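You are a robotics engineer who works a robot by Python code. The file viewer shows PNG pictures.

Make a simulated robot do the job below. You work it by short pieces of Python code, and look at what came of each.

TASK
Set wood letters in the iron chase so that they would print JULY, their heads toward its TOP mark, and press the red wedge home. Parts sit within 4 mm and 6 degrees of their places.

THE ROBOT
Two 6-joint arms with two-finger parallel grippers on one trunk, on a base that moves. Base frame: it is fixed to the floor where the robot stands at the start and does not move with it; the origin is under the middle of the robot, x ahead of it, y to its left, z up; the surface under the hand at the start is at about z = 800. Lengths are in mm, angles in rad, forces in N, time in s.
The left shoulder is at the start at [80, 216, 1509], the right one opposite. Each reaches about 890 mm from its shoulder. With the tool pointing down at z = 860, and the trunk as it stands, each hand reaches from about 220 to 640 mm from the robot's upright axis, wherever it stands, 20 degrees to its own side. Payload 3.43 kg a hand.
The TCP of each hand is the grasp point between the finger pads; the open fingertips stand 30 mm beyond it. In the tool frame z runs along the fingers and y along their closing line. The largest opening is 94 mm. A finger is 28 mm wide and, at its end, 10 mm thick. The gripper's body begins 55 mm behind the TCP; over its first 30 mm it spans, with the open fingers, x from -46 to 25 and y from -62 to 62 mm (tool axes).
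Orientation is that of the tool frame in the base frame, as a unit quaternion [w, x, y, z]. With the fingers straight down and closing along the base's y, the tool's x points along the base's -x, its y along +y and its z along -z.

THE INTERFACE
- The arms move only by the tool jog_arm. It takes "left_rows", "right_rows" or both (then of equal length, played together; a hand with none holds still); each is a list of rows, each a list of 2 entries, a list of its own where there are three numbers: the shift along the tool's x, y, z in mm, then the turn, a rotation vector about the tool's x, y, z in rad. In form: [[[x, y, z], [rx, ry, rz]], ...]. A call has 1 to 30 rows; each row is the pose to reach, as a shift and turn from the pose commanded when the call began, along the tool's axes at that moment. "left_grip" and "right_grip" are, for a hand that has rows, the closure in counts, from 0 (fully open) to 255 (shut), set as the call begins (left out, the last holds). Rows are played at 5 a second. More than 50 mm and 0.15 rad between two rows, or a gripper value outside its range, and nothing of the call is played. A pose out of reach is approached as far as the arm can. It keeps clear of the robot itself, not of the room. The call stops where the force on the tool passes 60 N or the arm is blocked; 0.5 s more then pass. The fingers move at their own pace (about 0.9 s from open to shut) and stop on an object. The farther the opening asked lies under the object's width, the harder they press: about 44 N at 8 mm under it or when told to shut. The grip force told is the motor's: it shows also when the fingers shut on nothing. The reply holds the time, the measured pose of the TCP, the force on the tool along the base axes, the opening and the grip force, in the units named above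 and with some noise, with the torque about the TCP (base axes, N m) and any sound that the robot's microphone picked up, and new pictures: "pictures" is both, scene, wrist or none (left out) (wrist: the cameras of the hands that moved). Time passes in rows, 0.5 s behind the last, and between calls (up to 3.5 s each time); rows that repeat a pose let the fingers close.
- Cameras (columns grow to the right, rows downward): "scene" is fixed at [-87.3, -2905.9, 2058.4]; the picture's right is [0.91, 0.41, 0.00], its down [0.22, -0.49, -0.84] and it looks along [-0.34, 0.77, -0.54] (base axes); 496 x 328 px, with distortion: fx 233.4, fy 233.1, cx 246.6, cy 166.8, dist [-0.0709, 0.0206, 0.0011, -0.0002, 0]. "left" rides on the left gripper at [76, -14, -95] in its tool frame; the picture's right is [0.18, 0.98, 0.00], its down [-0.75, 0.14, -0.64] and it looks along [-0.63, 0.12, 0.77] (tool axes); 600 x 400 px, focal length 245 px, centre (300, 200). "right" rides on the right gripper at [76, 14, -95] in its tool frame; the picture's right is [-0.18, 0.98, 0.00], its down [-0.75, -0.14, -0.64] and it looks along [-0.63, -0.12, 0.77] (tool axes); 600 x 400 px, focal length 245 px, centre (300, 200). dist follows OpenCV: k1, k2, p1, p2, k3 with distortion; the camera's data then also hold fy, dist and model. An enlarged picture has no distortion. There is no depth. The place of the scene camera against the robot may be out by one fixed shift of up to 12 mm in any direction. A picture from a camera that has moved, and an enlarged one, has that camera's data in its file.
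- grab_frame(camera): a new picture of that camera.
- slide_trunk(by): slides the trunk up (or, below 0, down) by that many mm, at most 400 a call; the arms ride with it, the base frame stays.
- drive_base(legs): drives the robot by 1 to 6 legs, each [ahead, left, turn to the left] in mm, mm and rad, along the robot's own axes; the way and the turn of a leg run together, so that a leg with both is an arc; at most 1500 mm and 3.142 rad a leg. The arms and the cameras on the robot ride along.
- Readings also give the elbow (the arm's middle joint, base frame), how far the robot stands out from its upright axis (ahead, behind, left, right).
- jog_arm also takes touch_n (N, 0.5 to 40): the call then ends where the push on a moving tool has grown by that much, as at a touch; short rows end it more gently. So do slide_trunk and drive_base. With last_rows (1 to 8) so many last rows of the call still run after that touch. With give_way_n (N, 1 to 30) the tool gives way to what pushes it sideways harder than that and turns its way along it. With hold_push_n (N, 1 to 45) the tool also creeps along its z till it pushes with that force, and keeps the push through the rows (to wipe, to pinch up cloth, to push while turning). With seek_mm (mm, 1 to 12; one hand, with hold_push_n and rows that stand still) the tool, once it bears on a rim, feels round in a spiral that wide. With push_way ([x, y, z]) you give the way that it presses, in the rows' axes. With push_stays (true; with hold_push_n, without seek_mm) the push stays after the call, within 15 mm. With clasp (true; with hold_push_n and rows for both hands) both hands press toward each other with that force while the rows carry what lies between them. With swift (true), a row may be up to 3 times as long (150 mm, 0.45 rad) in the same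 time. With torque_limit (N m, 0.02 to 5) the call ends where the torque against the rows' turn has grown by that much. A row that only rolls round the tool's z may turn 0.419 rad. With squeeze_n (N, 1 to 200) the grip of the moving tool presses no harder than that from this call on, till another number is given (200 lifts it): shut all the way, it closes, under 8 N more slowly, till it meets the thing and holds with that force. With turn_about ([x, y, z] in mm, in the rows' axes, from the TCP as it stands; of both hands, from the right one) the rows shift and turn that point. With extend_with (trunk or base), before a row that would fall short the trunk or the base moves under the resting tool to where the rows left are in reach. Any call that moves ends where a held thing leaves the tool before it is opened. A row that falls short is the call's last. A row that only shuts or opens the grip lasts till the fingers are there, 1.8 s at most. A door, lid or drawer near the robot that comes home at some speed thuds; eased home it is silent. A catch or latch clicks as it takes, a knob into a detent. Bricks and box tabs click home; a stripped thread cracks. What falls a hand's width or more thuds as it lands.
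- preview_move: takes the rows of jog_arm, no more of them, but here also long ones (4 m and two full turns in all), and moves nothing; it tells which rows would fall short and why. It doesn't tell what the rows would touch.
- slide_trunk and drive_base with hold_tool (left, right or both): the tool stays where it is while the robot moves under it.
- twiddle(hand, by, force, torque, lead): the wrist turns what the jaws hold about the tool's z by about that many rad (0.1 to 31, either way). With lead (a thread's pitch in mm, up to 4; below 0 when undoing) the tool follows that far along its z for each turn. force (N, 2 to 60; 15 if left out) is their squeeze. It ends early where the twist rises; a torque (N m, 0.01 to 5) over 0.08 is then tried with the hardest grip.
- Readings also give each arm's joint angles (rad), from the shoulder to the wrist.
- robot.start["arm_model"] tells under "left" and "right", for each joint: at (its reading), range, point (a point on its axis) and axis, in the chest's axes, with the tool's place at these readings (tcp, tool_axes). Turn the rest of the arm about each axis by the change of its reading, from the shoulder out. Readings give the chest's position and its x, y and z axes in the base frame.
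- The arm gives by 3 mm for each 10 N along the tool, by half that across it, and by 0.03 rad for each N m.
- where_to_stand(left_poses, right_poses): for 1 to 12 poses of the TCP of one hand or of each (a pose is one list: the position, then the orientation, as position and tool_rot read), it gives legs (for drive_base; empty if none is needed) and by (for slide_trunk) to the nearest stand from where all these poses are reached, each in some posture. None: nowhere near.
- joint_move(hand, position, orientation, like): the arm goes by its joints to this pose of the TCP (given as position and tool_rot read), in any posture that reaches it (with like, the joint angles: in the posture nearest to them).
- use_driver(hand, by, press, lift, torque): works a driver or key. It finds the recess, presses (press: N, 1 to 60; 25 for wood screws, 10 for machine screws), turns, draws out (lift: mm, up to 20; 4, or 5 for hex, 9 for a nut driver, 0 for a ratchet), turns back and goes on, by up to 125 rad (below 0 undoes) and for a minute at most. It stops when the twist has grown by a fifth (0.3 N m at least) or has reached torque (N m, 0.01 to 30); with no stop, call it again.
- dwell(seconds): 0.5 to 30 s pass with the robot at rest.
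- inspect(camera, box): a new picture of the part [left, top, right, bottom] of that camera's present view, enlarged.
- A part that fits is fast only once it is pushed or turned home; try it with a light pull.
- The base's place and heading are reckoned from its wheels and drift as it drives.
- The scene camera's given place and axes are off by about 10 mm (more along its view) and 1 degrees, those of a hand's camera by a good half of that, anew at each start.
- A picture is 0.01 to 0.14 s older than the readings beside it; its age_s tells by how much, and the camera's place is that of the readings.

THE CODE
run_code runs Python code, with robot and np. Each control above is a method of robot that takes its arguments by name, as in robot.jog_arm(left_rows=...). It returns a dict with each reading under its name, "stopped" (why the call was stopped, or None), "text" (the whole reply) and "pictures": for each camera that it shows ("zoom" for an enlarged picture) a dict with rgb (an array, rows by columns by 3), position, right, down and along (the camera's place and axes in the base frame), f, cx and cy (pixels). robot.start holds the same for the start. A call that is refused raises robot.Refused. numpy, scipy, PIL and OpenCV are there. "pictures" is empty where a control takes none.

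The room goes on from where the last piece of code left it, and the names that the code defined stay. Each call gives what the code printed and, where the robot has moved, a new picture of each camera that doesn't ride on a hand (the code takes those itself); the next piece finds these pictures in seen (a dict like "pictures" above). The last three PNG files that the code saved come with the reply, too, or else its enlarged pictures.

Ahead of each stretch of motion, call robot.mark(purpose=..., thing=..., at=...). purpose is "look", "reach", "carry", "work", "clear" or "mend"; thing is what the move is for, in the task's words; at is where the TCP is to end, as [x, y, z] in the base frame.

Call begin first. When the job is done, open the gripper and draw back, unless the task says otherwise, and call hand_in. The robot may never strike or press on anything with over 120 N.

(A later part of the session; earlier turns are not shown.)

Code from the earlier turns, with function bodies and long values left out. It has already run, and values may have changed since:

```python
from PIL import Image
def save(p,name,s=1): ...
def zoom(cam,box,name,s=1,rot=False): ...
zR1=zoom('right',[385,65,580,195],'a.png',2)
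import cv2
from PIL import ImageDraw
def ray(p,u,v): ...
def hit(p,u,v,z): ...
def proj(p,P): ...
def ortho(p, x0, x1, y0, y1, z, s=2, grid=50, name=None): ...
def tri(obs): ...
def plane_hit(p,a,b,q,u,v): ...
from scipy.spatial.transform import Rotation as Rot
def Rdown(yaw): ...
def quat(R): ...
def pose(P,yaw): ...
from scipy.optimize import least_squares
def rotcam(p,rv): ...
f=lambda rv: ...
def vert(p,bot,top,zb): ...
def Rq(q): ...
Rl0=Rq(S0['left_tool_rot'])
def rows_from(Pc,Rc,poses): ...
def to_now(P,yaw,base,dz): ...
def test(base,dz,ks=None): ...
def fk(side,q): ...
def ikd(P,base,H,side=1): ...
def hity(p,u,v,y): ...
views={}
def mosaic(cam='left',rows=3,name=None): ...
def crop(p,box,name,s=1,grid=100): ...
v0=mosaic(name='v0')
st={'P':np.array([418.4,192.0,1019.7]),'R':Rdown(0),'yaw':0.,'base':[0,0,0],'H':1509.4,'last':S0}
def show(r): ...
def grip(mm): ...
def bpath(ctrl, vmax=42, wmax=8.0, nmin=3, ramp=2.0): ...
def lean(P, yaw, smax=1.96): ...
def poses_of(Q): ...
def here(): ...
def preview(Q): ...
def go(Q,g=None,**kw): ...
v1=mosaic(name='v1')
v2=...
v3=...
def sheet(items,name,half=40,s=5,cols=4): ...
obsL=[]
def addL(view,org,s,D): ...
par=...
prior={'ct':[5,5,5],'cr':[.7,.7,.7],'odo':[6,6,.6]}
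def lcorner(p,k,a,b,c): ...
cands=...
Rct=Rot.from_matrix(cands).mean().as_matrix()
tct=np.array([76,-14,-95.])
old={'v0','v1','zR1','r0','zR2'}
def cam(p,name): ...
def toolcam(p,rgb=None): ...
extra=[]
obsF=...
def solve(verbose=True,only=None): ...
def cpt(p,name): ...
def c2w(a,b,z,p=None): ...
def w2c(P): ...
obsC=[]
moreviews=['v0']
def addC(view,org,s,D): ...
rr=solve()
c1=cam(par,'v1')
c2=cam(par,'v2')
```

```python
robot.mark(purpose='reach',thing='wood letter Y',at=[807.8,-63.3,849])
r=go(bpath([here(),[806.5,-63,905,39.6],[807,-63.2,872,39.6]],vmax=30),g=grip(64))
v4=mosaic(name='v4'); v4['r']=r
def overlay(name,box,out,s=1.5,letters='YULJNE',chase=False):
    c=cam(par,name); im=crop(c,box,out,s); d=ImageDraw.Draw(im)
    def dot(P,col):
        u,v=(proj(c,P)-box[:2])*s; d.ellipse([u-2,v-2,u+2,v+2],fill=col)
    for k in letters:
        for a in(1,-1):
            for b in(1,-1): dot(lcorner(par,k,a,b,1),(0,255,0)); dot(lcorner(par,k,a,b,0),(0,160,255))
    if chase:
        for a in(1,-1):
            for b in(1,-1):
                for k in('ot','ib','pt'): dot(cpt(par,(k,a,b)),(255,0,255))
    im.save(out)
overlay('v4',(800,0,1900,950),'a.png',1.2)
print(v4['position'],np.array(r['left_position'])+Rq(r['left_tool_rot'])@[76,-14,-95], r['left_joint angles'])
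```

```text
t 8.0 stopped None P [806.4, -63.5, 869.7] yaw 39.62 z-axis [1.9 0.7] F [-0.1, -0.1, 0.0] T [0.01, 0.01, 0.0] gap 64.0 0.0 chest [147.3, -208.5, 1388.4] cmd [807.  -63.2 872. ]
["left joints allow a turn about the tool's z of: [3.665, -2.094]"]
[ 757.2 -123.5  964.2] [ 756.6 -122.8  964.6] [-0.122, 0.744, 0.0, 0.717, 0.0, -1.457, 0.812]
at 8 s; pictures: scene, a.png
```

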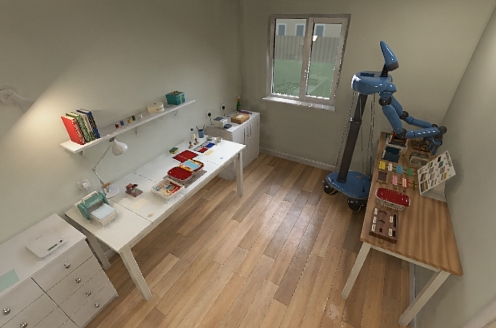

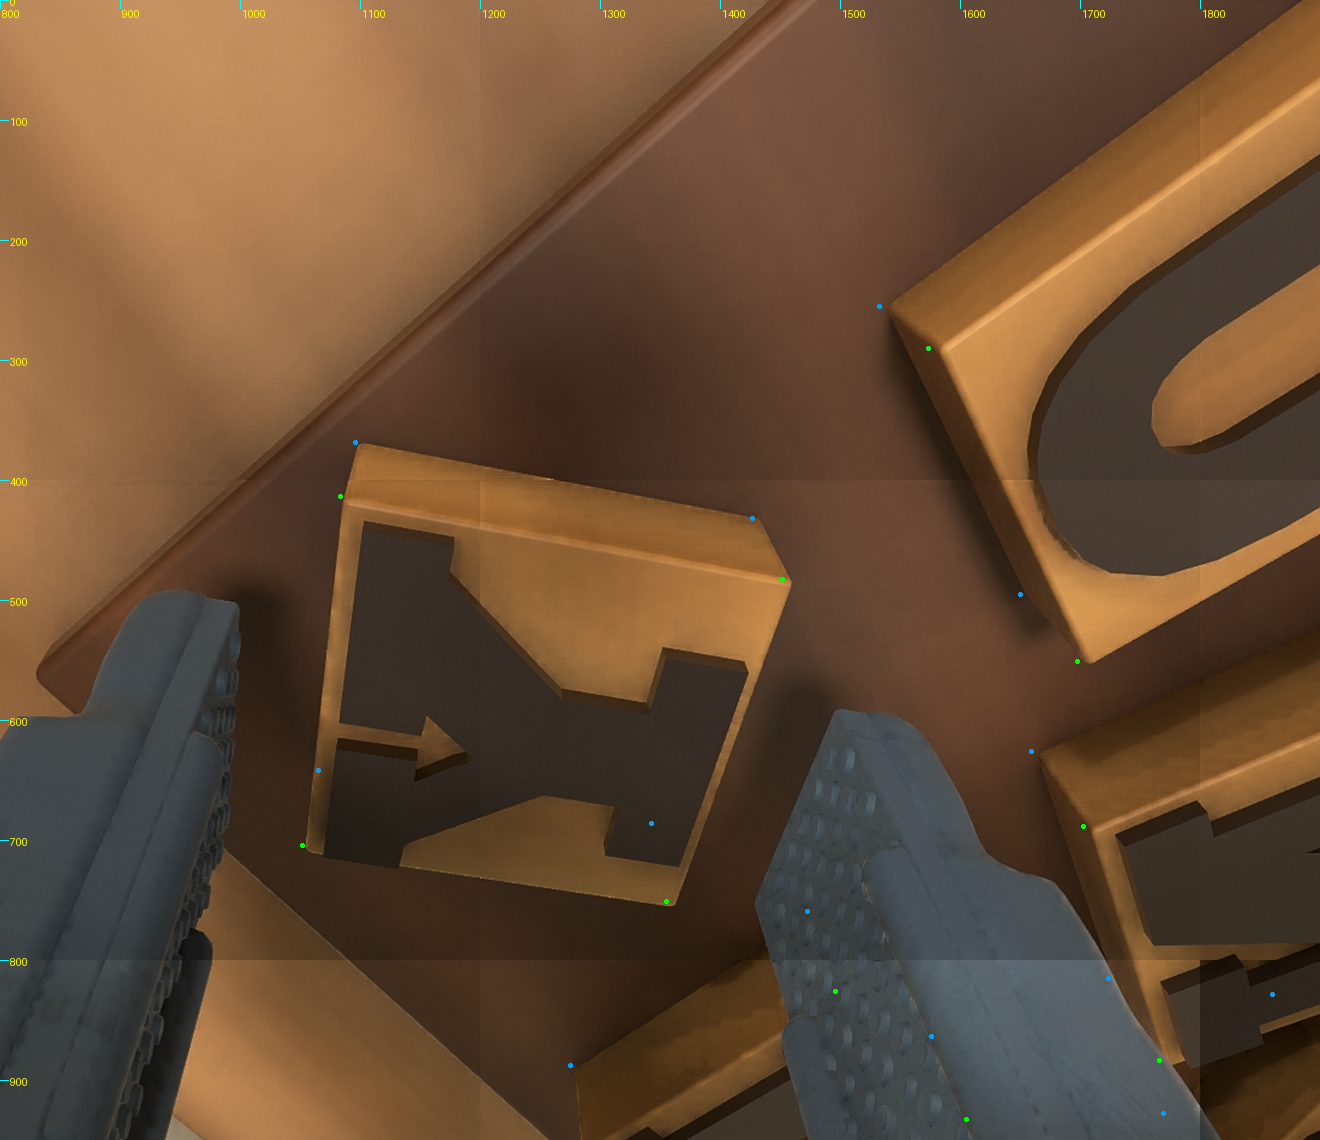

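```python
addL('v4',(800,0),1.2,{'Y':([(343,501),(792,582),(675,906),(306,852)],[(359,442),(759,518)]),'U':([(941,351),(1090,664)],[(889,307)]),'N':([(1093,833)],[(1038,756)]),'E':([],[(576,1068)])})
obsF+= [(64.0,1,-1,(800+239/1.2,603/1.2)),(64.0,1,1,(800+837/1.2,708/1.2)),(64.0,-1,1,(800+754/1.2,902/1.2))]
rr=solve(only=['Y','U','L','J','h','zb','hb','ct','cr','fw','C','Cd','Ce','nv3','nv4'])
def toolpose(name):
    c=cam(par,name); t=toolcam(par)
    R=np.stack([c['right'],c['down'],c['along']],1)@np.stack([t['right'],t['down'],t['along']],1).T
    return c['position']-R@t['position'],R
def yawof(R): return np.degrees(np.arctan2(-R[1,0],-R[0,0]))
for n in('v3','v4'):
    P,R=toolpose(n); print(n,P,yawof(R),R[:2,2]*1000)
print(st['P'])
```

```text
rms [0.99, 0.48, 0.57, 0.89, 1.15]
Y [807.38, -63.2, -50.18, 46.87] sd [0.73, 0.73, 0.15, 0.27]
U [725.13, -47.76, 177.8, 42.77] sd [0.65, 0.76, 0.15, 0.24]
L [810.34, 105.01, -82.37, 34.43] sd [0.83, 1.23, 0.28, 0.31]
J [744.98, 97.31, 126.27, 30.79] sd [0.74, 1.2, 0.24, 0.25]
h [50.61] sd [0.25]
zb [808.44] sd [1.6]
hb [19.64] sd [0.16]
ct [-7.57, -4.12, 6.43] sd [0.62, 0.32, 1.01]
cr [-0.17, -0.03, -0.02] sd [0.09, 0.11, 0.1]
fw [13.89, 2.35] sd [0.13, 0.68]
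C [456.62, 106.49, -5.54] sd [1.39, 1.56, 0.21]
Cd [45.63, 104.23, 818.16, 9.11, 8.34, 5.52, 25.65, 0.91] sd [0.26, 0.57, 1.75, 0.32, 0.48, 0.1, 0.25, 0.3]
Ce [86.03, -86.6, -74.93, 15.52] sd [0.54, 0.54, 0.43, 0.16]
nv3 [0.05, -0.26, -0.1, -0.01, -0.03, 0.03] sd 
nv4 [0.22, -0.11, -0.66, 0.05, -0.04, -0.01] sd 
v3 [768.2 -50.4 933.6] 36.09072192564851 [ 4.4 -2.2]
v4 [807.7 -64.6 868.7] 39.55742224330737 [ 6.1 -1.8]
[807.  -63.2 872. ]
at 8 s; pictures: none, as the robot has not moved
```

```python
def rel(d,dyaw=0): return list(st['P']+np.array(d))+[st['yaw']+dyaw]
r=go(bpath([here(),rel([-0.3,1.3,-18.0],0.2)],vmax=10))
def shut(g=255,**kw):
    r=robot.jog_arm(left_rows=[[[0,0,0],[0,0,0]]],left_grip=g,**kw); show(r); return r
if r['stopped'] is None and abs(r['left_wrist_force'][2])<3:
    r=shut(255,squeeze_n=30)
v5=mosaic(name='v5'); v5['r']=r
overlay('v5',(800,0,1900,950),'a.png',1.2)
```

```text
t 9.3 stopped None P [806.7, -63.6, 853.0] yaw 39.62 z-axis [1.9 0.7] F [-0.3, -0.1, 0.1] T [0.01, -0.02, 0.0] gap 64.0 0.1 chest [147.4, -208.6, 1388.4] cmd [806.7 -61.9 854. ]
["left joints allow a turn about the tool's z of: [3.84, -2.094]"]
t 10.4 stopped None P [807.3, -63.5, 853.2] yaw 40.13 z-axis [-0.7  1.9] F [-0.1, 0.2, 0.2] T [0.0, -0.01, 0.0] gap 49.8 29.8 chest [147.3, -208.6, 1388.4] cmd [806.7 -61.9 854. ]
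["left joints allow a turn about the tool's z of: [3.84, -2.094]"]
at 10 s; pictures: scene, a.png
```

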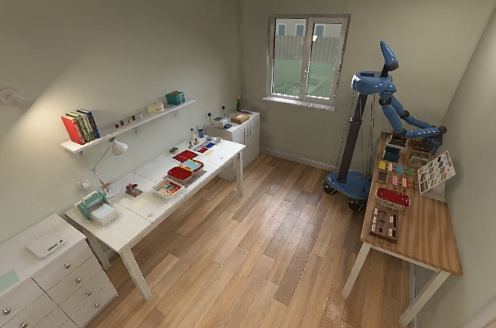

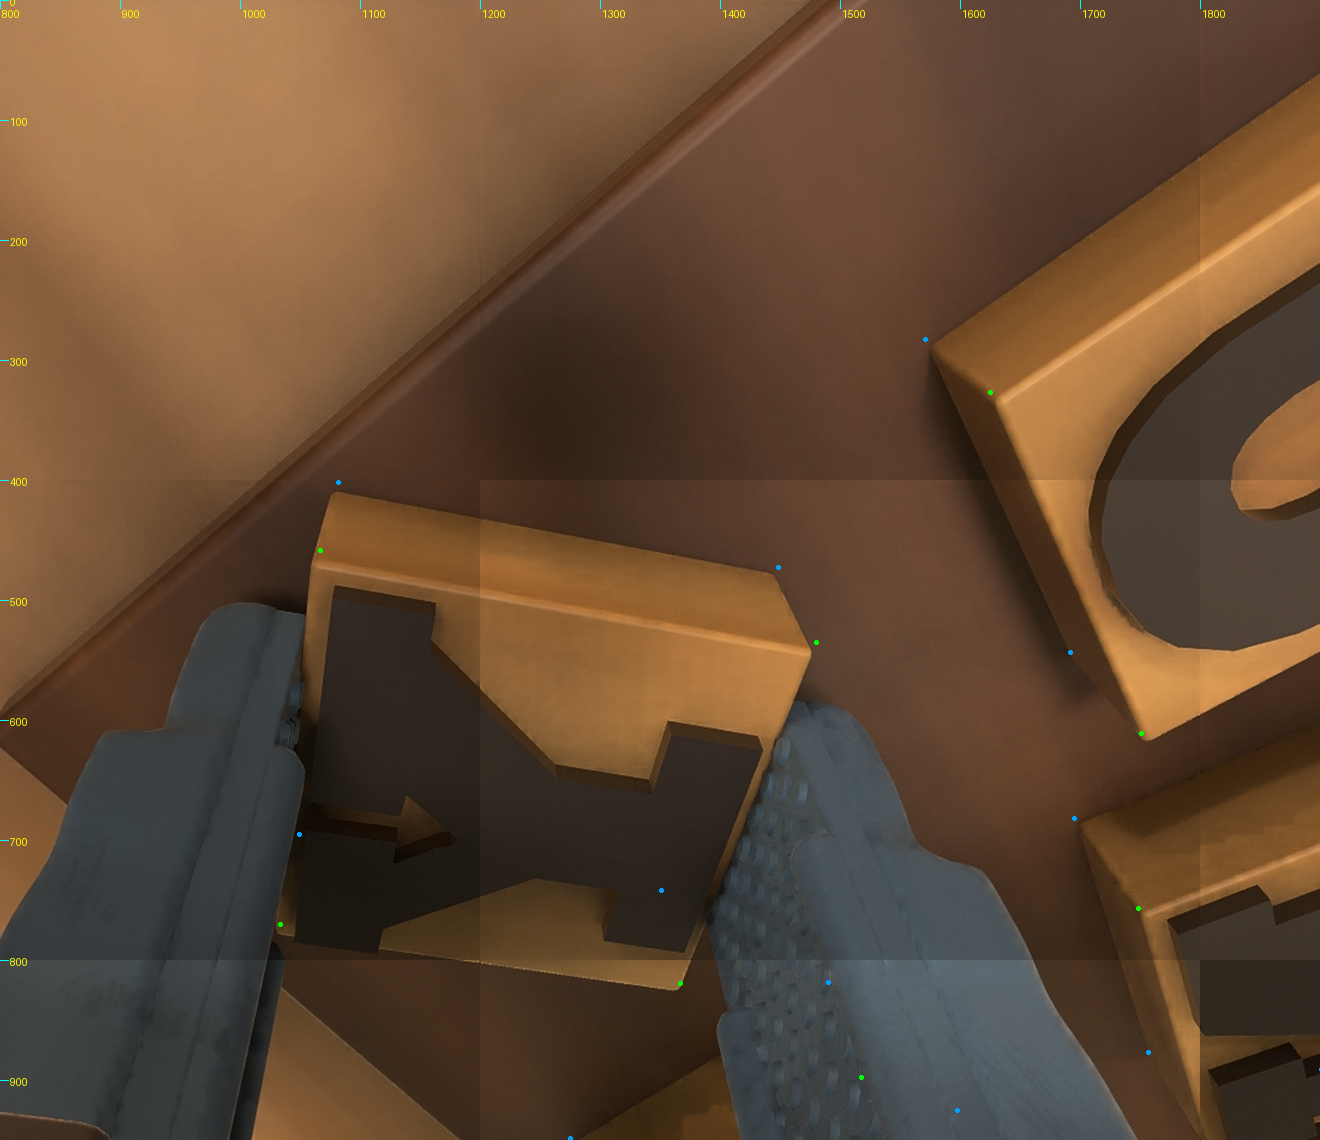

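```python
addL('v5',(800,0),1.2,{'U':([(999,402),(1146,742)],[(930,346)]),'N':([(1145,916)],[(1079,825)])})
obsH=[]; held={}
def hcorner(p,k,a,b,c):
    x,y,z,t,rx,ry=p['H'+k]; s=held[k]   # s: sign of tool y toward the head
    R=Rot.from_euler('xyz',[rx,ry,t],degrees=True).as_matrix()
    return np.array([x,y,z])+R@np.array([s*b*p[k][3]/2,s*a*p['h'][0]/2,-c*p['hb'][0]])
def addH(k,s,org,sc,top,bot):
    held[k]=s; par['H'+k]=[0,0,42,0,0,0]; prior['H'+k]=[1e3,.15,1e4,.2,.3,.5]; tc=toolcam(par)
    obsH[:]=[o for o in obsH if o[0]!=k]
    for c,pts in((1,top),(0,bot)):
        for u,v in pts:
            uv=np.array([org[0]+u/sc,org[1]+v/sc])
            ab=min([(a,b) for a in(1,-1) for b in(1,-1)],key=lambda ab:np.linalg.norm(proj(tc,hcorner(par,k,*ab,c))-uv))
            obsH.append((k,ab,c,uv))
def resH(p,C):
    tc=toolcam(p); return np.concatenate([proj(tc,hcorner(p,k,*ab,c))-uv for k,ab,c,uv in obsH]+[[(p['h'][0]-50.1)/.3]])
extra.append(resH)
addH('Y',-1,(800,0),1.2,[(314,561),(812,653),(679,991),(275,934)],[(333,491),(774,573)])
rr=solve(only=['Y','h','zb','hb','ct','cr','fw','C','Cd','Ce','HY'])
P,R=toolpose('v5'); print(P,yawof(R),R[:2,2]*1000)
# obstacles (boxes in the chase-aligned frame) and clearance check
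def obox(c,h,t): return (np.array(c,float),np.array(h,float),Rot.from_euler('z',t,degrees=True).as_matrix())
OB={'theater':obox([497,-168,910],[100,82,108],-6),'plinth':obox([495,-165,840],[110,100,42],-6),'card':obox([612,62,852],[24,102,52],-11),
    'wall':obox([405,416,1000],[900,100,900],-6.2),'back':obox([1025,0,1000],[100,900,900],-6.2),'rack':obox([678,-480,865],[98,70,68],-3),'knob':obox([648,208,812],[11,11,16],0)}
def dbox(P,b): return np.linalg.norm(np.maximum(abs((P-b[0])@b[2])-b[1],0),axis=-1)
def clearance(Q,load=True):
    out={}
    for q in Q:
        R,a,Pe=lean(q[:3],q[3]); d=ikd(Pe,st['base'],st['H'])
        E=d['e']+[st['base'][0],st['base'][1],st['H']]; W=Pe+[0,0,205]
        T=lambda pts:np.array(pts,float)@R.T+q[:3]
        parts={'tip':(T([[x,y,43 if load else 30] for x in(-24,0,24) for y in(-26,0,26)]+[[x,y,30] for x in(-14,14) for y in(-45,45)]),0),
         'body':(T([[x,y,z] for x in(-46,25) for y in(-62,0,62) for z in(-55,-120)]),0),'cam':(T([[76,-14,-100]]),30),'elbow':(E[None],52),
         'fore':(np.array([E+(W-E)*t-[0,0,37*(1-t)] for t in np.linspace(.15,1,10)]),42)}
        for pn,(pts,rad) in parts.items():
            for on,b in OB.items():
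                v=dbox(pts,b).min()-rad; out[pn+'-'+on]=min(out.get(pn+'-'+on,1e9),v)
        out['reach']=min(out.get('reach',1e9),684-d['D']); out['-lean']=min(out.get('-lean',0),-np.degrees(a))
    return {k:round(float(v)) for k,v in out.items() if v<45}
def slot(k,edge,gap): return c2w(0,edge-gap-par[k][3]/2,par['Cd'][2]-par['Cd'][3])
def tcp_for(k,B,yaw): return B-Rdown(yaw)@np.array(par['H'+k][:3])
yawC=par['C'][2]+90
T=tcp_for('Y',slot('Y',par['Ce'][0],1.0),yawC); print(T)
h0=here()
Q=bpath([h0,[h0[0],h0[1],900,h0[3]],[770,-35,962,45],[650,45,968,58],[540,120,968,75],[T[0],T[1]-3,945,yawC],[T[0],T[1]-3,T[2]+24,yawC]])
print(len(Q),clearance(Q),preview(Q))
```

```text
rms [0.99, 0.49, 0.53, 0.89, 1.36, 0.76]
Y [807.21, -62.97, -50.16, 46.64] sd [0.56, 0.59, 0.14, 0.2]
h [50.4] sd [0.18]
zb [808.93] sd [1.08]
hb [19.69] sd [0.13]
ct [-7.9, -4.16, 6.92] sd [0.52, 0.28, 0.83]
cr [-0.21, -0.01, -0.05] sd [0.09, 0.1, 0.1]
fw [13.84, 2.03] sd [0.12, 0.56]
C [457.49, 106.16, -5.55] sd [1.2, 1.3, 0.2]
Cd [45.52, 103.98, 818.29, 9.09, 8.31, 5.51, 25.59, 0.91] sd [0.26, 0.57, 1.62, 0.32, 0.48, 0.1, 0.25, 0.3]
Ce [85.83, -86.4, -74.76, 15.48] sd [0.53, 0.54, 0.43, 0.16]
HY [-0.61, -0.08, 42.6, 0.06, -0.06, 0.14] sd [0.49, 0.12, 0.85, 0.13, 0.21, 0.26]
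[807.4 -63.9 851.6] 40.09954326042833 [ 0.6 -0.7]
[463.3 166.8 851.8]
15 {'tip-card': 15, 'body-back': 34, 'reach': 19, '-lean': -11} every row is in reach
at 10 s; pictures: scene
```

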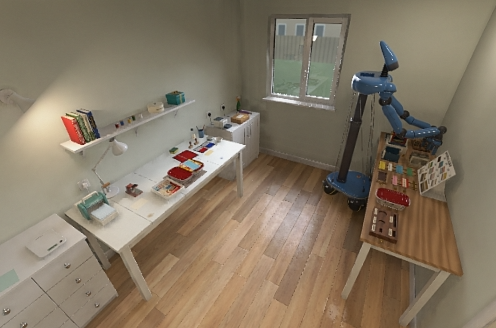

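```python
def steps(Q):
    ps=[(st['P'],st['R'])]+poses_of(Q)
    return max(np.linalg.norm(a[0]-b[0]) for a,b in zip(ps,ps[1:])),max(Rot.from_matrix(a[1].T@b[1]).magnitude() for a,b in zip(ps,ps[1:]))
Q=bpath([h0,[h0[0],h0[1],905,h0[3]],[770,-35,972,45],[650,45,978,58],[540,120,975,75],[T[0],T[1]-1,945,yawC],[T[0],T[1]-1,T[2]+22,yawC]],vmax=36)
print(len(Q),clearance(Q),steps(Q))
robot.mark(purpose='carry',thing='wood letter Y',at=[float(a) for a in T])
r=go(Q)
v6=mosaic(name='v6'); v6['r']=r
overlay('v6',(600,0,1900,1150),'a.png',1.1,letters='',chase=True)
print(v6['position'],np.array(r['left_position'])+Rq(r['left_tool_rot'])@[76,-14,-95], r['left_joint angles'])
```

```text
17 {'tip-card': 23, 'body-back': 34, 'elbow-theater': 44, 'reach': 18, '-lean': -12} (np.float64(35.83345308399063), 0.10554177717161915)
t 14.2 stopped None P [462.9, 163.0, 872.9] yaw 84.57 z-axis [ 4.2 -1.6] F [0.2, -0.5, -0.8] T [0.03, -0.03, -0.03] gap 49.8 30.1 chest [147.1, -208.7, 1388.4] cmd [463.3 165.8 873.8]
["left joints allow a turn about the tool's z of: [3.84, -2.094]"]
[470.6  84.8 967.1] [469.2  86.2 968.1] [0.583, -0.192, 0.0, 2.04, 0.003, -1.845, 0.894]
at 14 s; pictures: scene, a.png
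```

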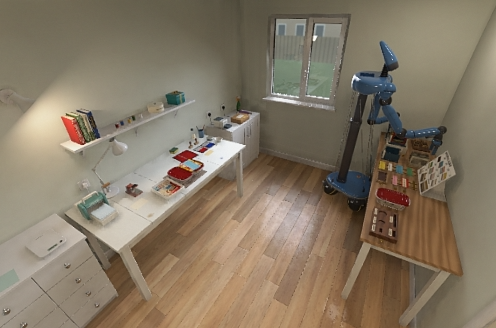

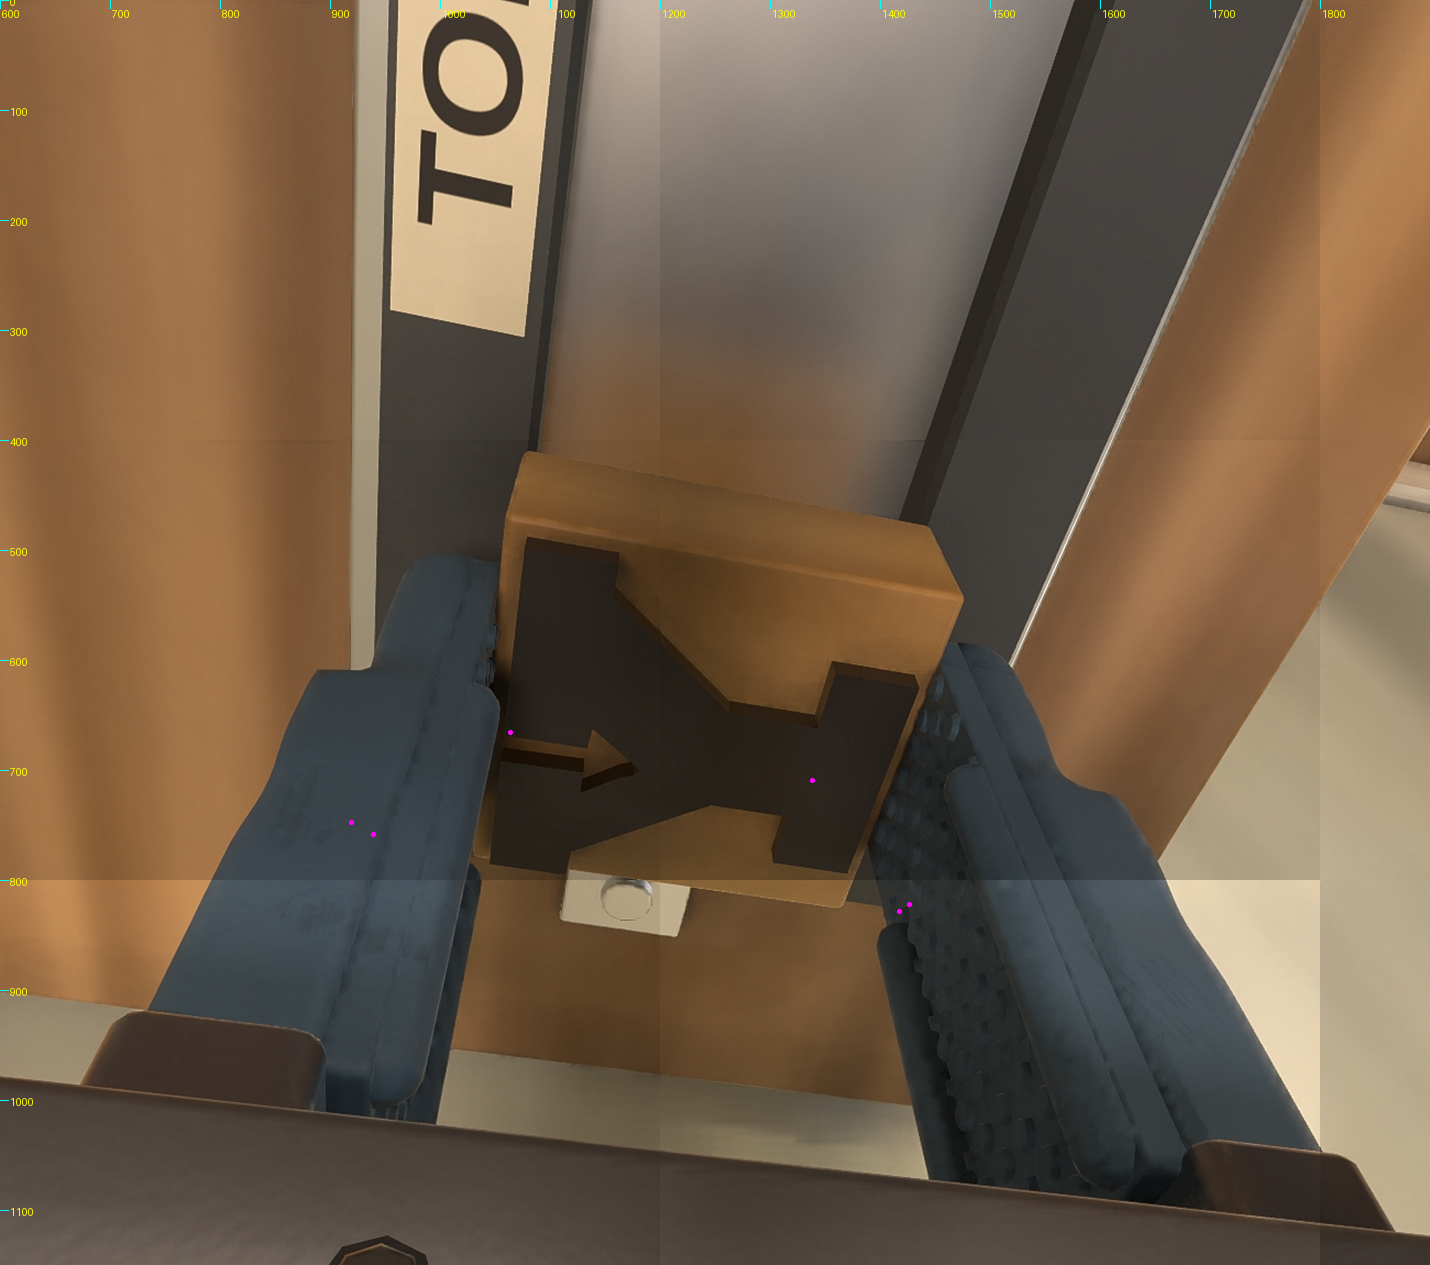

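```python
sheet([(v6,1125,60),(v6,1090,380),(v6,1570,60),(v6,1445,430),(v6,938,60),(v6,932,550),(v6,1755,60),(v6,1535,560),(v6,1076,306),(v6,955,282),(v6,1109,835),(v6,1215,851)],'a.png',half=30)
```

```text
at 14 s; pictures: a.png
```

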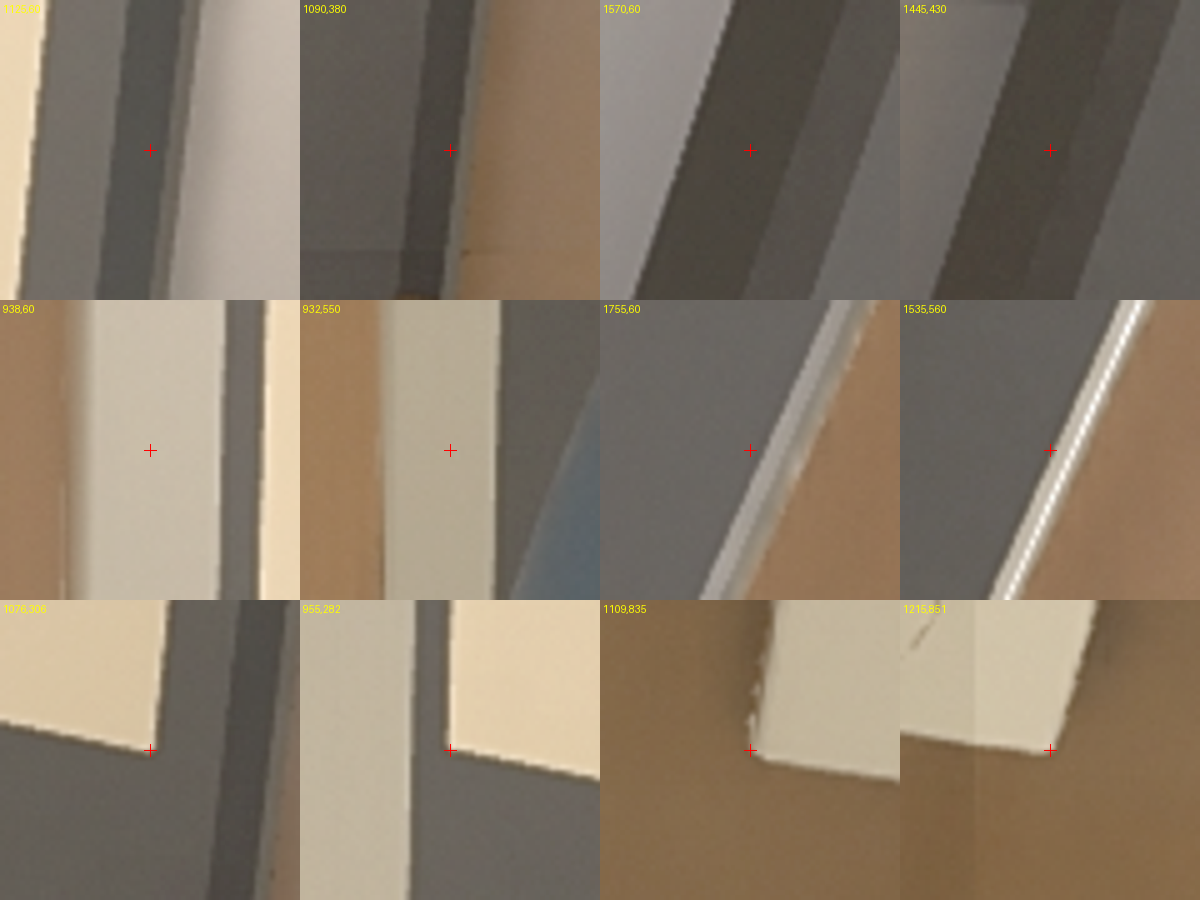

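```python
par['Cl']=[28,44,25,-25]; par['Ct']=[11,130,803]; par['Cw']=[-42,-30,-58,-91]
_cpt=cpt
def cpt(p,name):
    k,sa,sb=name
    if k=='lab': return c2w(p['Cl'][1] if sa>0 else p['Cl'][0],p['Cl'][2] if sb>0 else p['Cl'][3],p['Cd'][2]+.2,p)
    if k=='wl': return c2w(p['Cw'][1] if sa>0 else p['Cw'][0],p['Cw'][2] if sb>0 else p['Cw'][3],p['Cd'][2]+.2,p)
    if k=='tab': return c2w(sa*p['Ct'][0],sb*p['Ct'][1],p['Ct'][2],p)
    return _cpt(p,name)
addC('v0',(800,200),2,{('lab',-1,1):(298,641),('lab',1,1):(286,733),('tab',-1,1):(1034,546),('tab',1,1):(984,677)})
addC('v0',(360,20),2,{('lab',-1,-1):(842,913),('wl',-1,-1):(272,209),('wl',-1,1):(553,296),('wl',1,1):(560,394),('wl',1,-1):(286,311),('tab',-1,-1):(47,364),('tab',1,-1):(88,545)})
addC('v6',(0,0),1,{('lab',-1,1):(1076.6,306.4),('lab',1,1):(954.8,282),('tab',1,1):(1109.5,836.3),('tab',-1,1):(1215.3,851.8)})
obsE=[]
def addE(view,D,org=(0,0),s=1):
    if view not in moreviews: moreviews.append(view)
    for (k,sa),pts in D.items():
        for u,v in pts: obsE.append((view,(k,sa,1),(k,sa,-1),np.array([org[0]+u/s,org[1]+v/s])))
addE('v6',{('it',1):[(1117.6,60),(1082.8,380)],('im',1):[(1128.4,60),(1091.6,380)],('ib',1):[(1131.8,60),(1094.6,380)],
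 ('ib',-1):[(1556.4,60),(1431,430)],('im',-1):[(1578.6,60),(1449,430)],('it',-1):[(1592.8,60),(1460.2,430)],
 ('pt',1):[(925.2,60),(918.6,550)],('ot',1):[(952.4,60),(941.4,550)],('ot',-1):[(1757.8,60),(1535.6,560)],('pt',-1):[(1766.6,60),(1542.6,560)]})
def resE(p,C):
    o=[]
    for v,k1,k2,uv in obsE:
        c=C[v]; n=np.cross(cpt(p,k1)-c['position'],cpt(p,k2)-c['position'])
        o.append(ray(c,*uv)@n/np.hypot(n@c['right'],n@c['down'])*c['f'])
    return np.array(o)/.7
extra.append(resE)
rr=solve(only=['Y','L','U','J','h','zb','hb','ct','cr','fw','odo','C','Cd','Ce','Cl','Ct','HY','nv0','nv5','nv6']); print(rr[-1])
def heldin(k,view):
    P,R=toolpose(view); B=P+R@np.array(par['H'+k][:3]); c=w2c(B)
    print('tool',P,'yaw err %.2f'%((yawof(R)-par['C'][2]-90+90)%180-90),'tilt',R[:2,2]*1000,'| letter a %.2f  b edges %.2f %.2f  above floor %.2f'%(c[0],c[1]+par[k][3]/2,c[1]-par[k][3]/2,c[2]-par['Cd'][2]+par['Cd'][3]))
    return B
B=heldin('Y','v6')
```

```text
rms [0.99, 0.5, 0.52, 0.78, 1.47, 0.74, 0.86]
Y [807.19, -63.12, -50.15, 46.56] sd [0.54, 0.57, 0.13, 0.17]
L [810.06, 104.17, -82.35, 34.22] sd [0.59, 0.76, 0.26, 0.27]
U [725.42, -47.82, 177.79, 42.5] sd [0.47, 0.56, 0.12, 0.15]
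J [745.07, 96.49, 126.28, 30.62] sd [0.51, 0.72, 0.22, 0.22]
h [50.33] sd [0.14]
zb [809.15] sd [1.04]
hb [19.67] sd [0.12]
ct [-7.98, -4.07, 7.0] sd [0.48, 0.24, 0.76]
cr [-0.17, -0.0, -0.05] sd [0.08, 0.09, 0.09]
fw [13.82, 1.96] sd [0.11, 0.52]
odo [-2.26, 4.77, 0.09] sd [1.03, 1.04, 0.1]
C [457.83, 105.4, -5.56] sd [0.66, 0.82, 0.12]
Cd [45.58, 104.08, 818.57, 9.62, 8.01, 5.45, 25.7, 1.2] sd [0.22, 0.48, 1.28, 0.19, 0.46, 0.08, 0.13, 0.05]
Ce [85.8, -86.57, -74.88, 15.51] sd [0.47, 0.48, 0.37, 0.15]
Cl [28.75, 44.65, 24.89, -24.87] sd [0.18, 0.25, 0.25, 0.32]
Ct [11.5, 131.61, 803.59] sd [0.12, 0.63, 1.36]
HY [-0.57, -0.09, 42.52, 0.04, -0.04, 0.14] sd [0.48, 0.12, 0.85, 0.13, 0.21, 0.26]
nv0 [0.48, -0.81, 0.2, -0.05, -0.04, -0.05] sd 
nv5 [-0.06, -0.62, -0.23, 0.02, 0.02, 0.01] sd 
nv6 [-0.04, 0.38, 0.06, -0.02, -0.04, 0.02] sd 
[-0.   0.2 -0.4 -0.3 -0.4 -0.1 -0.8 -0.7 -0.1  0.1  0.4  0.1  3.4 -0.8
 -0.5 -0.   0.3  0.1  0.   0.5]
tool [464.3 162.  872. ] yaw err 0.15 tilt [ 5.9 -1.2] | letter a 1.34  b edges 80.83 34.27  above floor 20.55
at 14 s; pictures: none, as the robot has not moved
```

```python
def cd(a,b,z): return c2w(a,b,z)-c2w(0,0,0)
def lum(p): 
    if 'g' not in p: p['g']=cv2.cvtColor(p['rgb'],cv2.COLOR_RGB2GRAY).astype(np.float32)
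    return p['g']
from scipy.ndimage import map_coordinates, gaussian_filter1d
def edge_scan(p,uv,t,sign,rng=14,half=6):
    t=t/np.linalg.norm(t); n=np.array([-t[1],t[0]]); s=np.arange(-rng,rng+.01,.25); a=np.arange(-half,half+1)
    G=uv+s[:,None,None]*n+a[None,:,None]*t-.5
    pf=np.log(map_coordinates(lum(p),[G[...,1],G[...,0]],order=1).mean(1)+60)
    g=gaussian_filter1d(pf,3,order=1)*sign if sign else abs(gaussian_filter1d(pf,3,order=1)); i=np.argmax(g)
    return uv+s[i]*n,g[i]
r=go(bpath([here(),rel(cd(-1.34,4.0,-4),-.15),rel(cd(-1.34,4.0,-9),-.15)],vmax=6))
v7=mosaic(name='v7'); v7['r']=r
def chase_sheet(name,pts,out='a.png',half=30):
    c=cam(par,name); it=[(c,*proj(c,cpt(par,k) if isinstance(k[0],str) else c2w(*k))) for k in pts]; sheet(it,out,half=half); return [(int(round(u)),int(round(v))) for _,u,v in it]
zt=par['Cd'][2]
cs=chase_sheet('v7',[('lab',-1,1),('lab',1,1),('tab',1,1),('tab',-1,1),(26,0,zt-1),(26,36,zt-1),(-25.7,0,zt-3),(-25.7,36,zt-3)])
overlay('v7',(800,0,1900,950),'b.png',1,letters='',chase=True)
```

```text
t 15.4 stopped None P [461.8, 168.2, 863.4] yaw 84.57 z-axis [ 4.2 -1.6] F [-0.3, -0.6, -0.6] T [0.01, 0.02, -0.01] gap 49.8 29.8 chest [147.3, -208.5, 1388.4] cmd [462.4 169.9 864.8]
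["left joints allow a turn about the tool's z of: [3.84, -2.094]"]
at 15 s; pictures: scene, a.png, b.png
```

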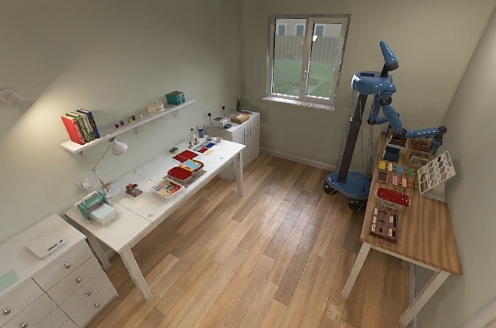

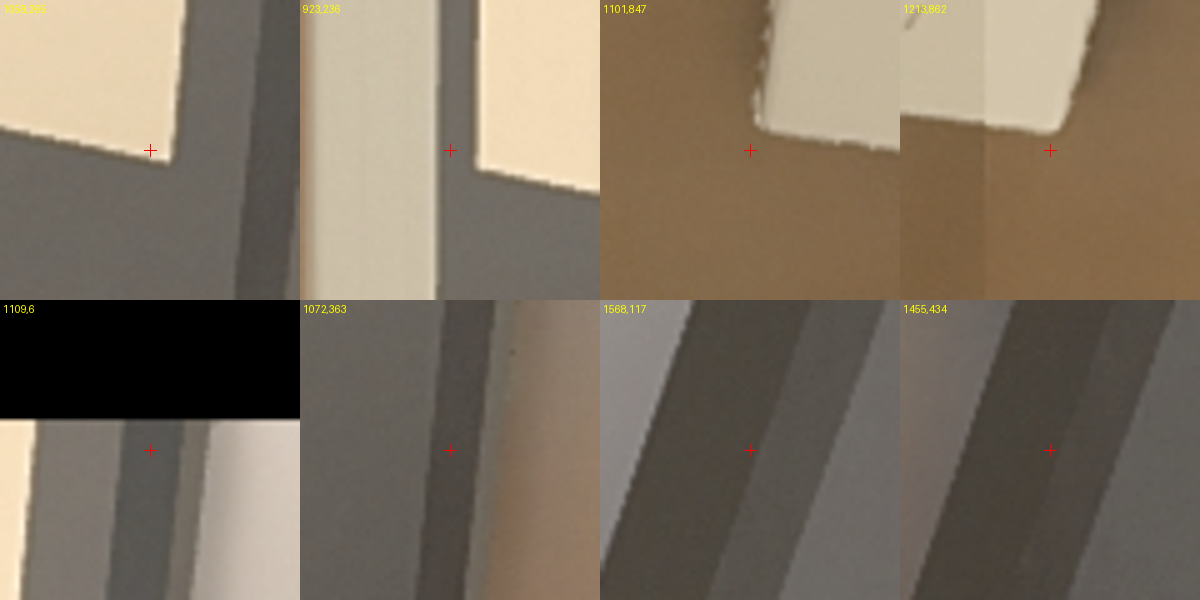

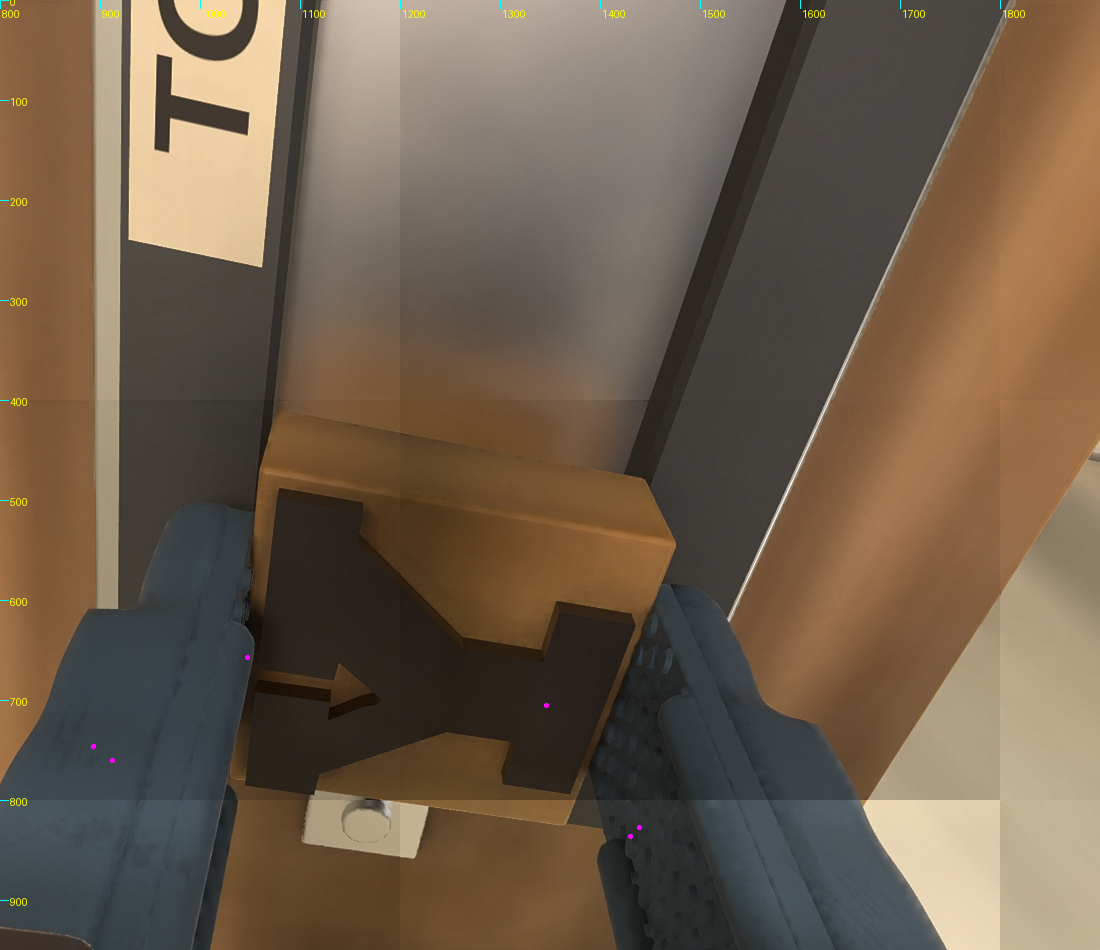

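```python
def sp(cs,i,x,y,W=300,s=5,cols=4):
    return (cs[i][0]+(x-(i%cols)*W-W/2)/s, cs[i][1]+(y-(i//cols)*W-W/2)/s)
addC('v7',(0,0),1,{('lab',-1,1):sp(cs,0,172,163),('lab',1,1):sp(cs,1,475,168),('tab',1,1):sp(cs,2,755,128),('tab',-1,1):sp(cs,3,1059,133)})
addE('v7',{('it',1):[sp(cs,4,120,450),sp(cs,5,430,450)],('im',1):[sp(cs,4,181,450),sp(cs,5,479,450)],('ib',1):[sp(cs,4,207,450)],
 ('ib',-1):[sp(cs,6,641,450),sp(cs,7,961,450)],('im',-1):[sp(cs,6,759,450),sp(cs,7,1061,450)],('it',-1):[sp(cs,6,831,450),sp(cs,7,1120,450)]})
rr=solve(only=['h','Cd','Ce','nv7'])
B=heldin('Y','v7')
```

```text
rms [0.99, 0.49, 0.53, 0.76, 1.98, 0.74, 0.71]
h [50.35] sd [0.13]
Cd [45.64, 104.28, 817.79, 9.74, 7.99, 5.49, 25.73, 1.19] sd [0.22, 0.48, 1.24, 0.16, 0.46, 0.07, 0.13, 0.04]
Ce [85.97, -86.74, -75.02, 15.54] sd [0.46, 0.47, 0.36, 0.15]
nv7 [0.06, -0.34, 1.24, -0.0, 0.02, -0.02] sd 
tool [463.2 168.8 862.3] yaw err 0.14 tilt [ 5.8 -1.5] | letter a -0.22  b edges 87.25 40.66  above floor 11.66
at 15 s; pictures: none, as the robot has not moved
```

```python
Q=np.array([rel(cd(0.2,-2.1,z)) for z in(-1,-2.5,-5,-7.5,-10,-11.5,-12.8)])
r=go(Q,touch_n=6)
v8=mosaic(name='v8'); v8['r']=r
cs=chase_sheet('v8',[('lab',-1,1),('lab',1,1),('tab',1,1),('tab',-1,1),(26,10,zt-1),(26,36,zt-1),(-25.7,0,zt-3),(-25.7,30,zt-3)])
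overlay('v8',(800,0,1900,950),'b.png',1,letters='',chase=True)
```

```text
t 17.1 stopped None P [461.1, 167.0, 851.2] yaw 84.57 z-axis [ 2.8 -0.1] F [0.2, 0.1, 2.0] T [0.03, 0.06, -0.01] gap 49.8 30.1 chest [147.0, -209.0, 1388.5] cmd [462.4 167.8 852. ]
["left joints allow a turn about the tool's z of: [3.84, -2.094]"]
at 17 s; pictures: scene, a.png, b.png
```

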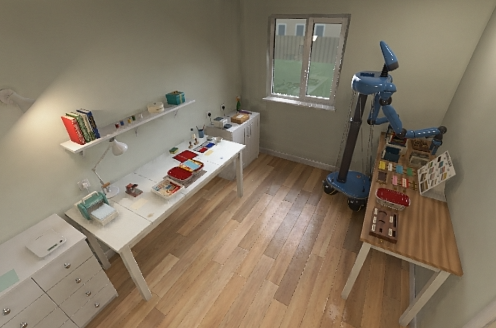

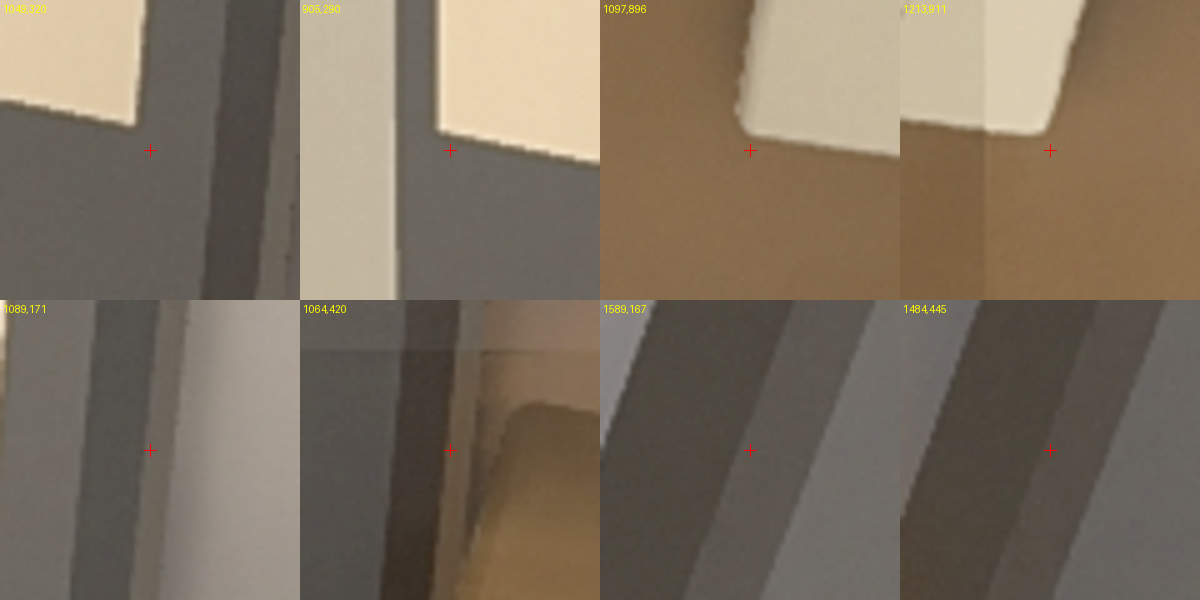

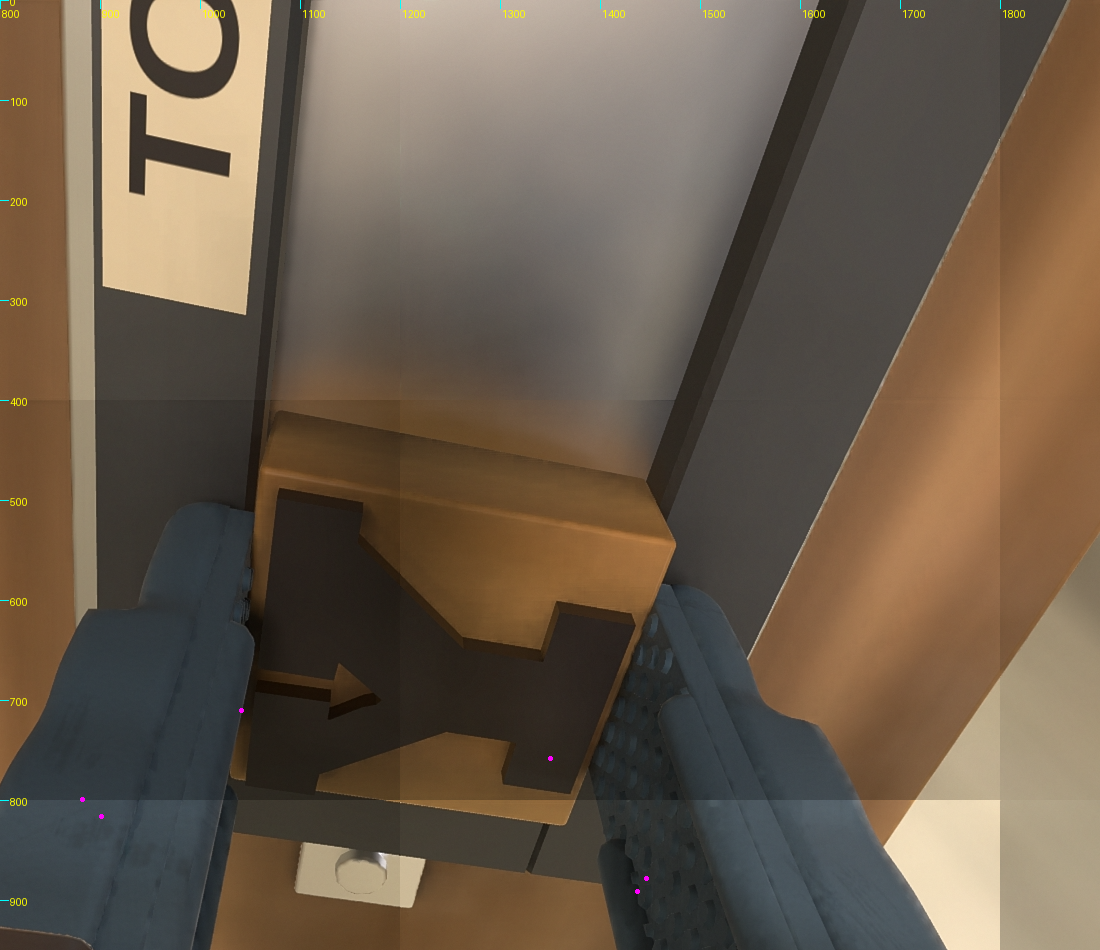

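```python
addC('v8',(0,0),1,{('lab',-1,1):sp(cs,0,136,127),('lab',1,1):sp(cs,1,437,131),('tab',1,1):sp(cs,2,738,133),('tab',-1,1):sp(cs,3,1045,137)})
addE('v8',{('it',1):[sp(cs,4,83,450),sp(cs,5,391,450)],('im',1):[sp(cs,4,145,450),sp(cs,5,446,450)],('ib',1):[sp(cs,4,174,450)],
 ('ib',-1):[sp(cs,6,600,450),sp(cs,7,923,450)],('im',-1):[sp(cs,6,738,450),sp(cs,7,1040,450)],('it',-1):[sp(cs,6,816,450),sp(cs,7,1108,450)]})
rr=solve(only=['h','Cd','Ce','nv8','L','zb','HY'])
B=heldin('Y','v8')
def pickpose(k,s,z): 
    x,y,t,w=par[k]; return [x,y,z,(t-90*s+180)%360-180]
G=pickpose('L',-1,870); print(G,ikd(G[:2]+[853],st['base'],st['H']))
h0=here()
Q=bpath([h0,[h0[0],h0[1],900,h0[3]],[480,165,960,80],[600,140,965,55],[720,115,960,25],[G[0],G[1],915,G[3]],G],vmax=38)
print(len(Q),clearance(Q,False),steps(Q),preview(np.vstack([Q,G[:2]+[852,G[3]]])))
```

```text
rms [0.99, 0.5, 0.51, 0.74, 2.21, 0.74, 0.61]
h [50.33] sd [0.13]
Cd [45.66, 104.34, 817.51, 9.81, 7.97, 5.51, 25.74, 1.2] sd [0.21, 0.46, 1.14, 0.14, 0.46, 0.07, 0.12, 0.03]
Ce [86.03, -86.8, -75.07, 15.56] sd [0.45, 0.46, 0.35, 0.15]
nv8 [-0.28, 0.19, 0.37, -0.0, 0.02, -0.0] sd 
L [810.19, 104.21, -82.37, 34.22] sd [0.55, 0.72, 0.26, 0.27]
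zb [809.05] sd [1.04]
HY [-0.6, -0.08, 42.59, 0.06, -0.04, 0.15] sd [0.48, 0.12, 0.84, 0.12, 0.21, 0.26]
tool [462.8 166.2 850.2] yaw err 0.13 tilt [ 6.  -0.2] | letter a -0.47  b edges 84.71 38.14  above floor -0.07
[np.float64(810.1850332072016), np.float64(104.20931960029768), 870, np.float64(7.63153714762683)] {'D': 678, 'q1': np.float64(0.17), 'q2': np.float64(0.83), 'q4': np.float64(0.49), 's': np.float64(1.321), 'e': array([ 368.6,  263.8, -216.5])}
15 {'tip-card': 23, 'reach': 14, '-lean': -10} (np.float64(36.772096051838034), 0.15719975632641517) every row is in reach
at 17 s; pictures: scene
```

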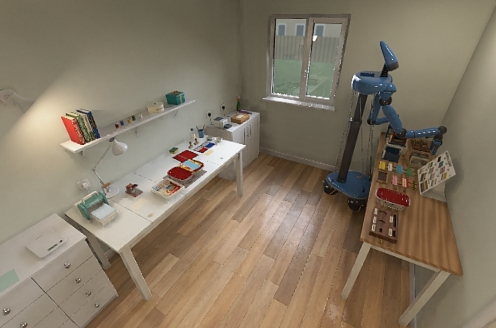

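```python
extra[1]=lambda p,C: np.array([(p['Cd'][2]-p['Cd'][3]-p['zb'][0])/1.5])
edge=38.14
robot.mark(purpose='clear',thing='wood letter Y',at=[float(h0[0]),float(h0[1]),900])
r=shut(grip(64))
Q=bpath([h0,[h0[0],h0[1],900,h0[3]],[475,166,960,82],[600,140,965,55],[720,115,960,25],[G[0],G[1],915,G[3]],[G[0]-.7,G[1]+1.5,872,G[3]]],vmax=36,wmax=7)
print(len(Q),steps(Q))
robot.mark(purpose='reach',thing='wood letter L',at=[float(G[0]),float(G[1]),852])
r=go(Q)
v9=mosaic(name='v9'); v9['r']=r
overlay('v9',(500,0,1800,950),'a.png',1.1,letters='LJNE')
```

```text
t 17.9 stopped None P [462.1, 166.7, 849.6] yaw 84.57 z-axis [1.5 1.3] F [-0.2, 0.2, 0.0] T [0.02, 0.0, 0.01] gap 63.7 0.1 chest [147.3, -208.5, 1388.4] cmd [462.4 167.8 852. ]
["left joints allow a turn about the tool's z of: [3.84, -2.094]"]
16 (np.float64(35.62606071237386), 0.13762115312961842)
t 21.5 stopped None P [810.0, 105.7, 870.0] yaw 7.91 z-axis [-2.  -0.1] F [0.7, 0.6, -0.5] T [0.01, -0.01, 0.01] gap 63.7 0.0 chest [147.2, -208.6, 1388.4] cmd [809.5 105.7 872. ]
["left joints allow a turn about the tool's z of: [2.967, -2.967]"]
at 21 s; pictures: scene, a.png
```

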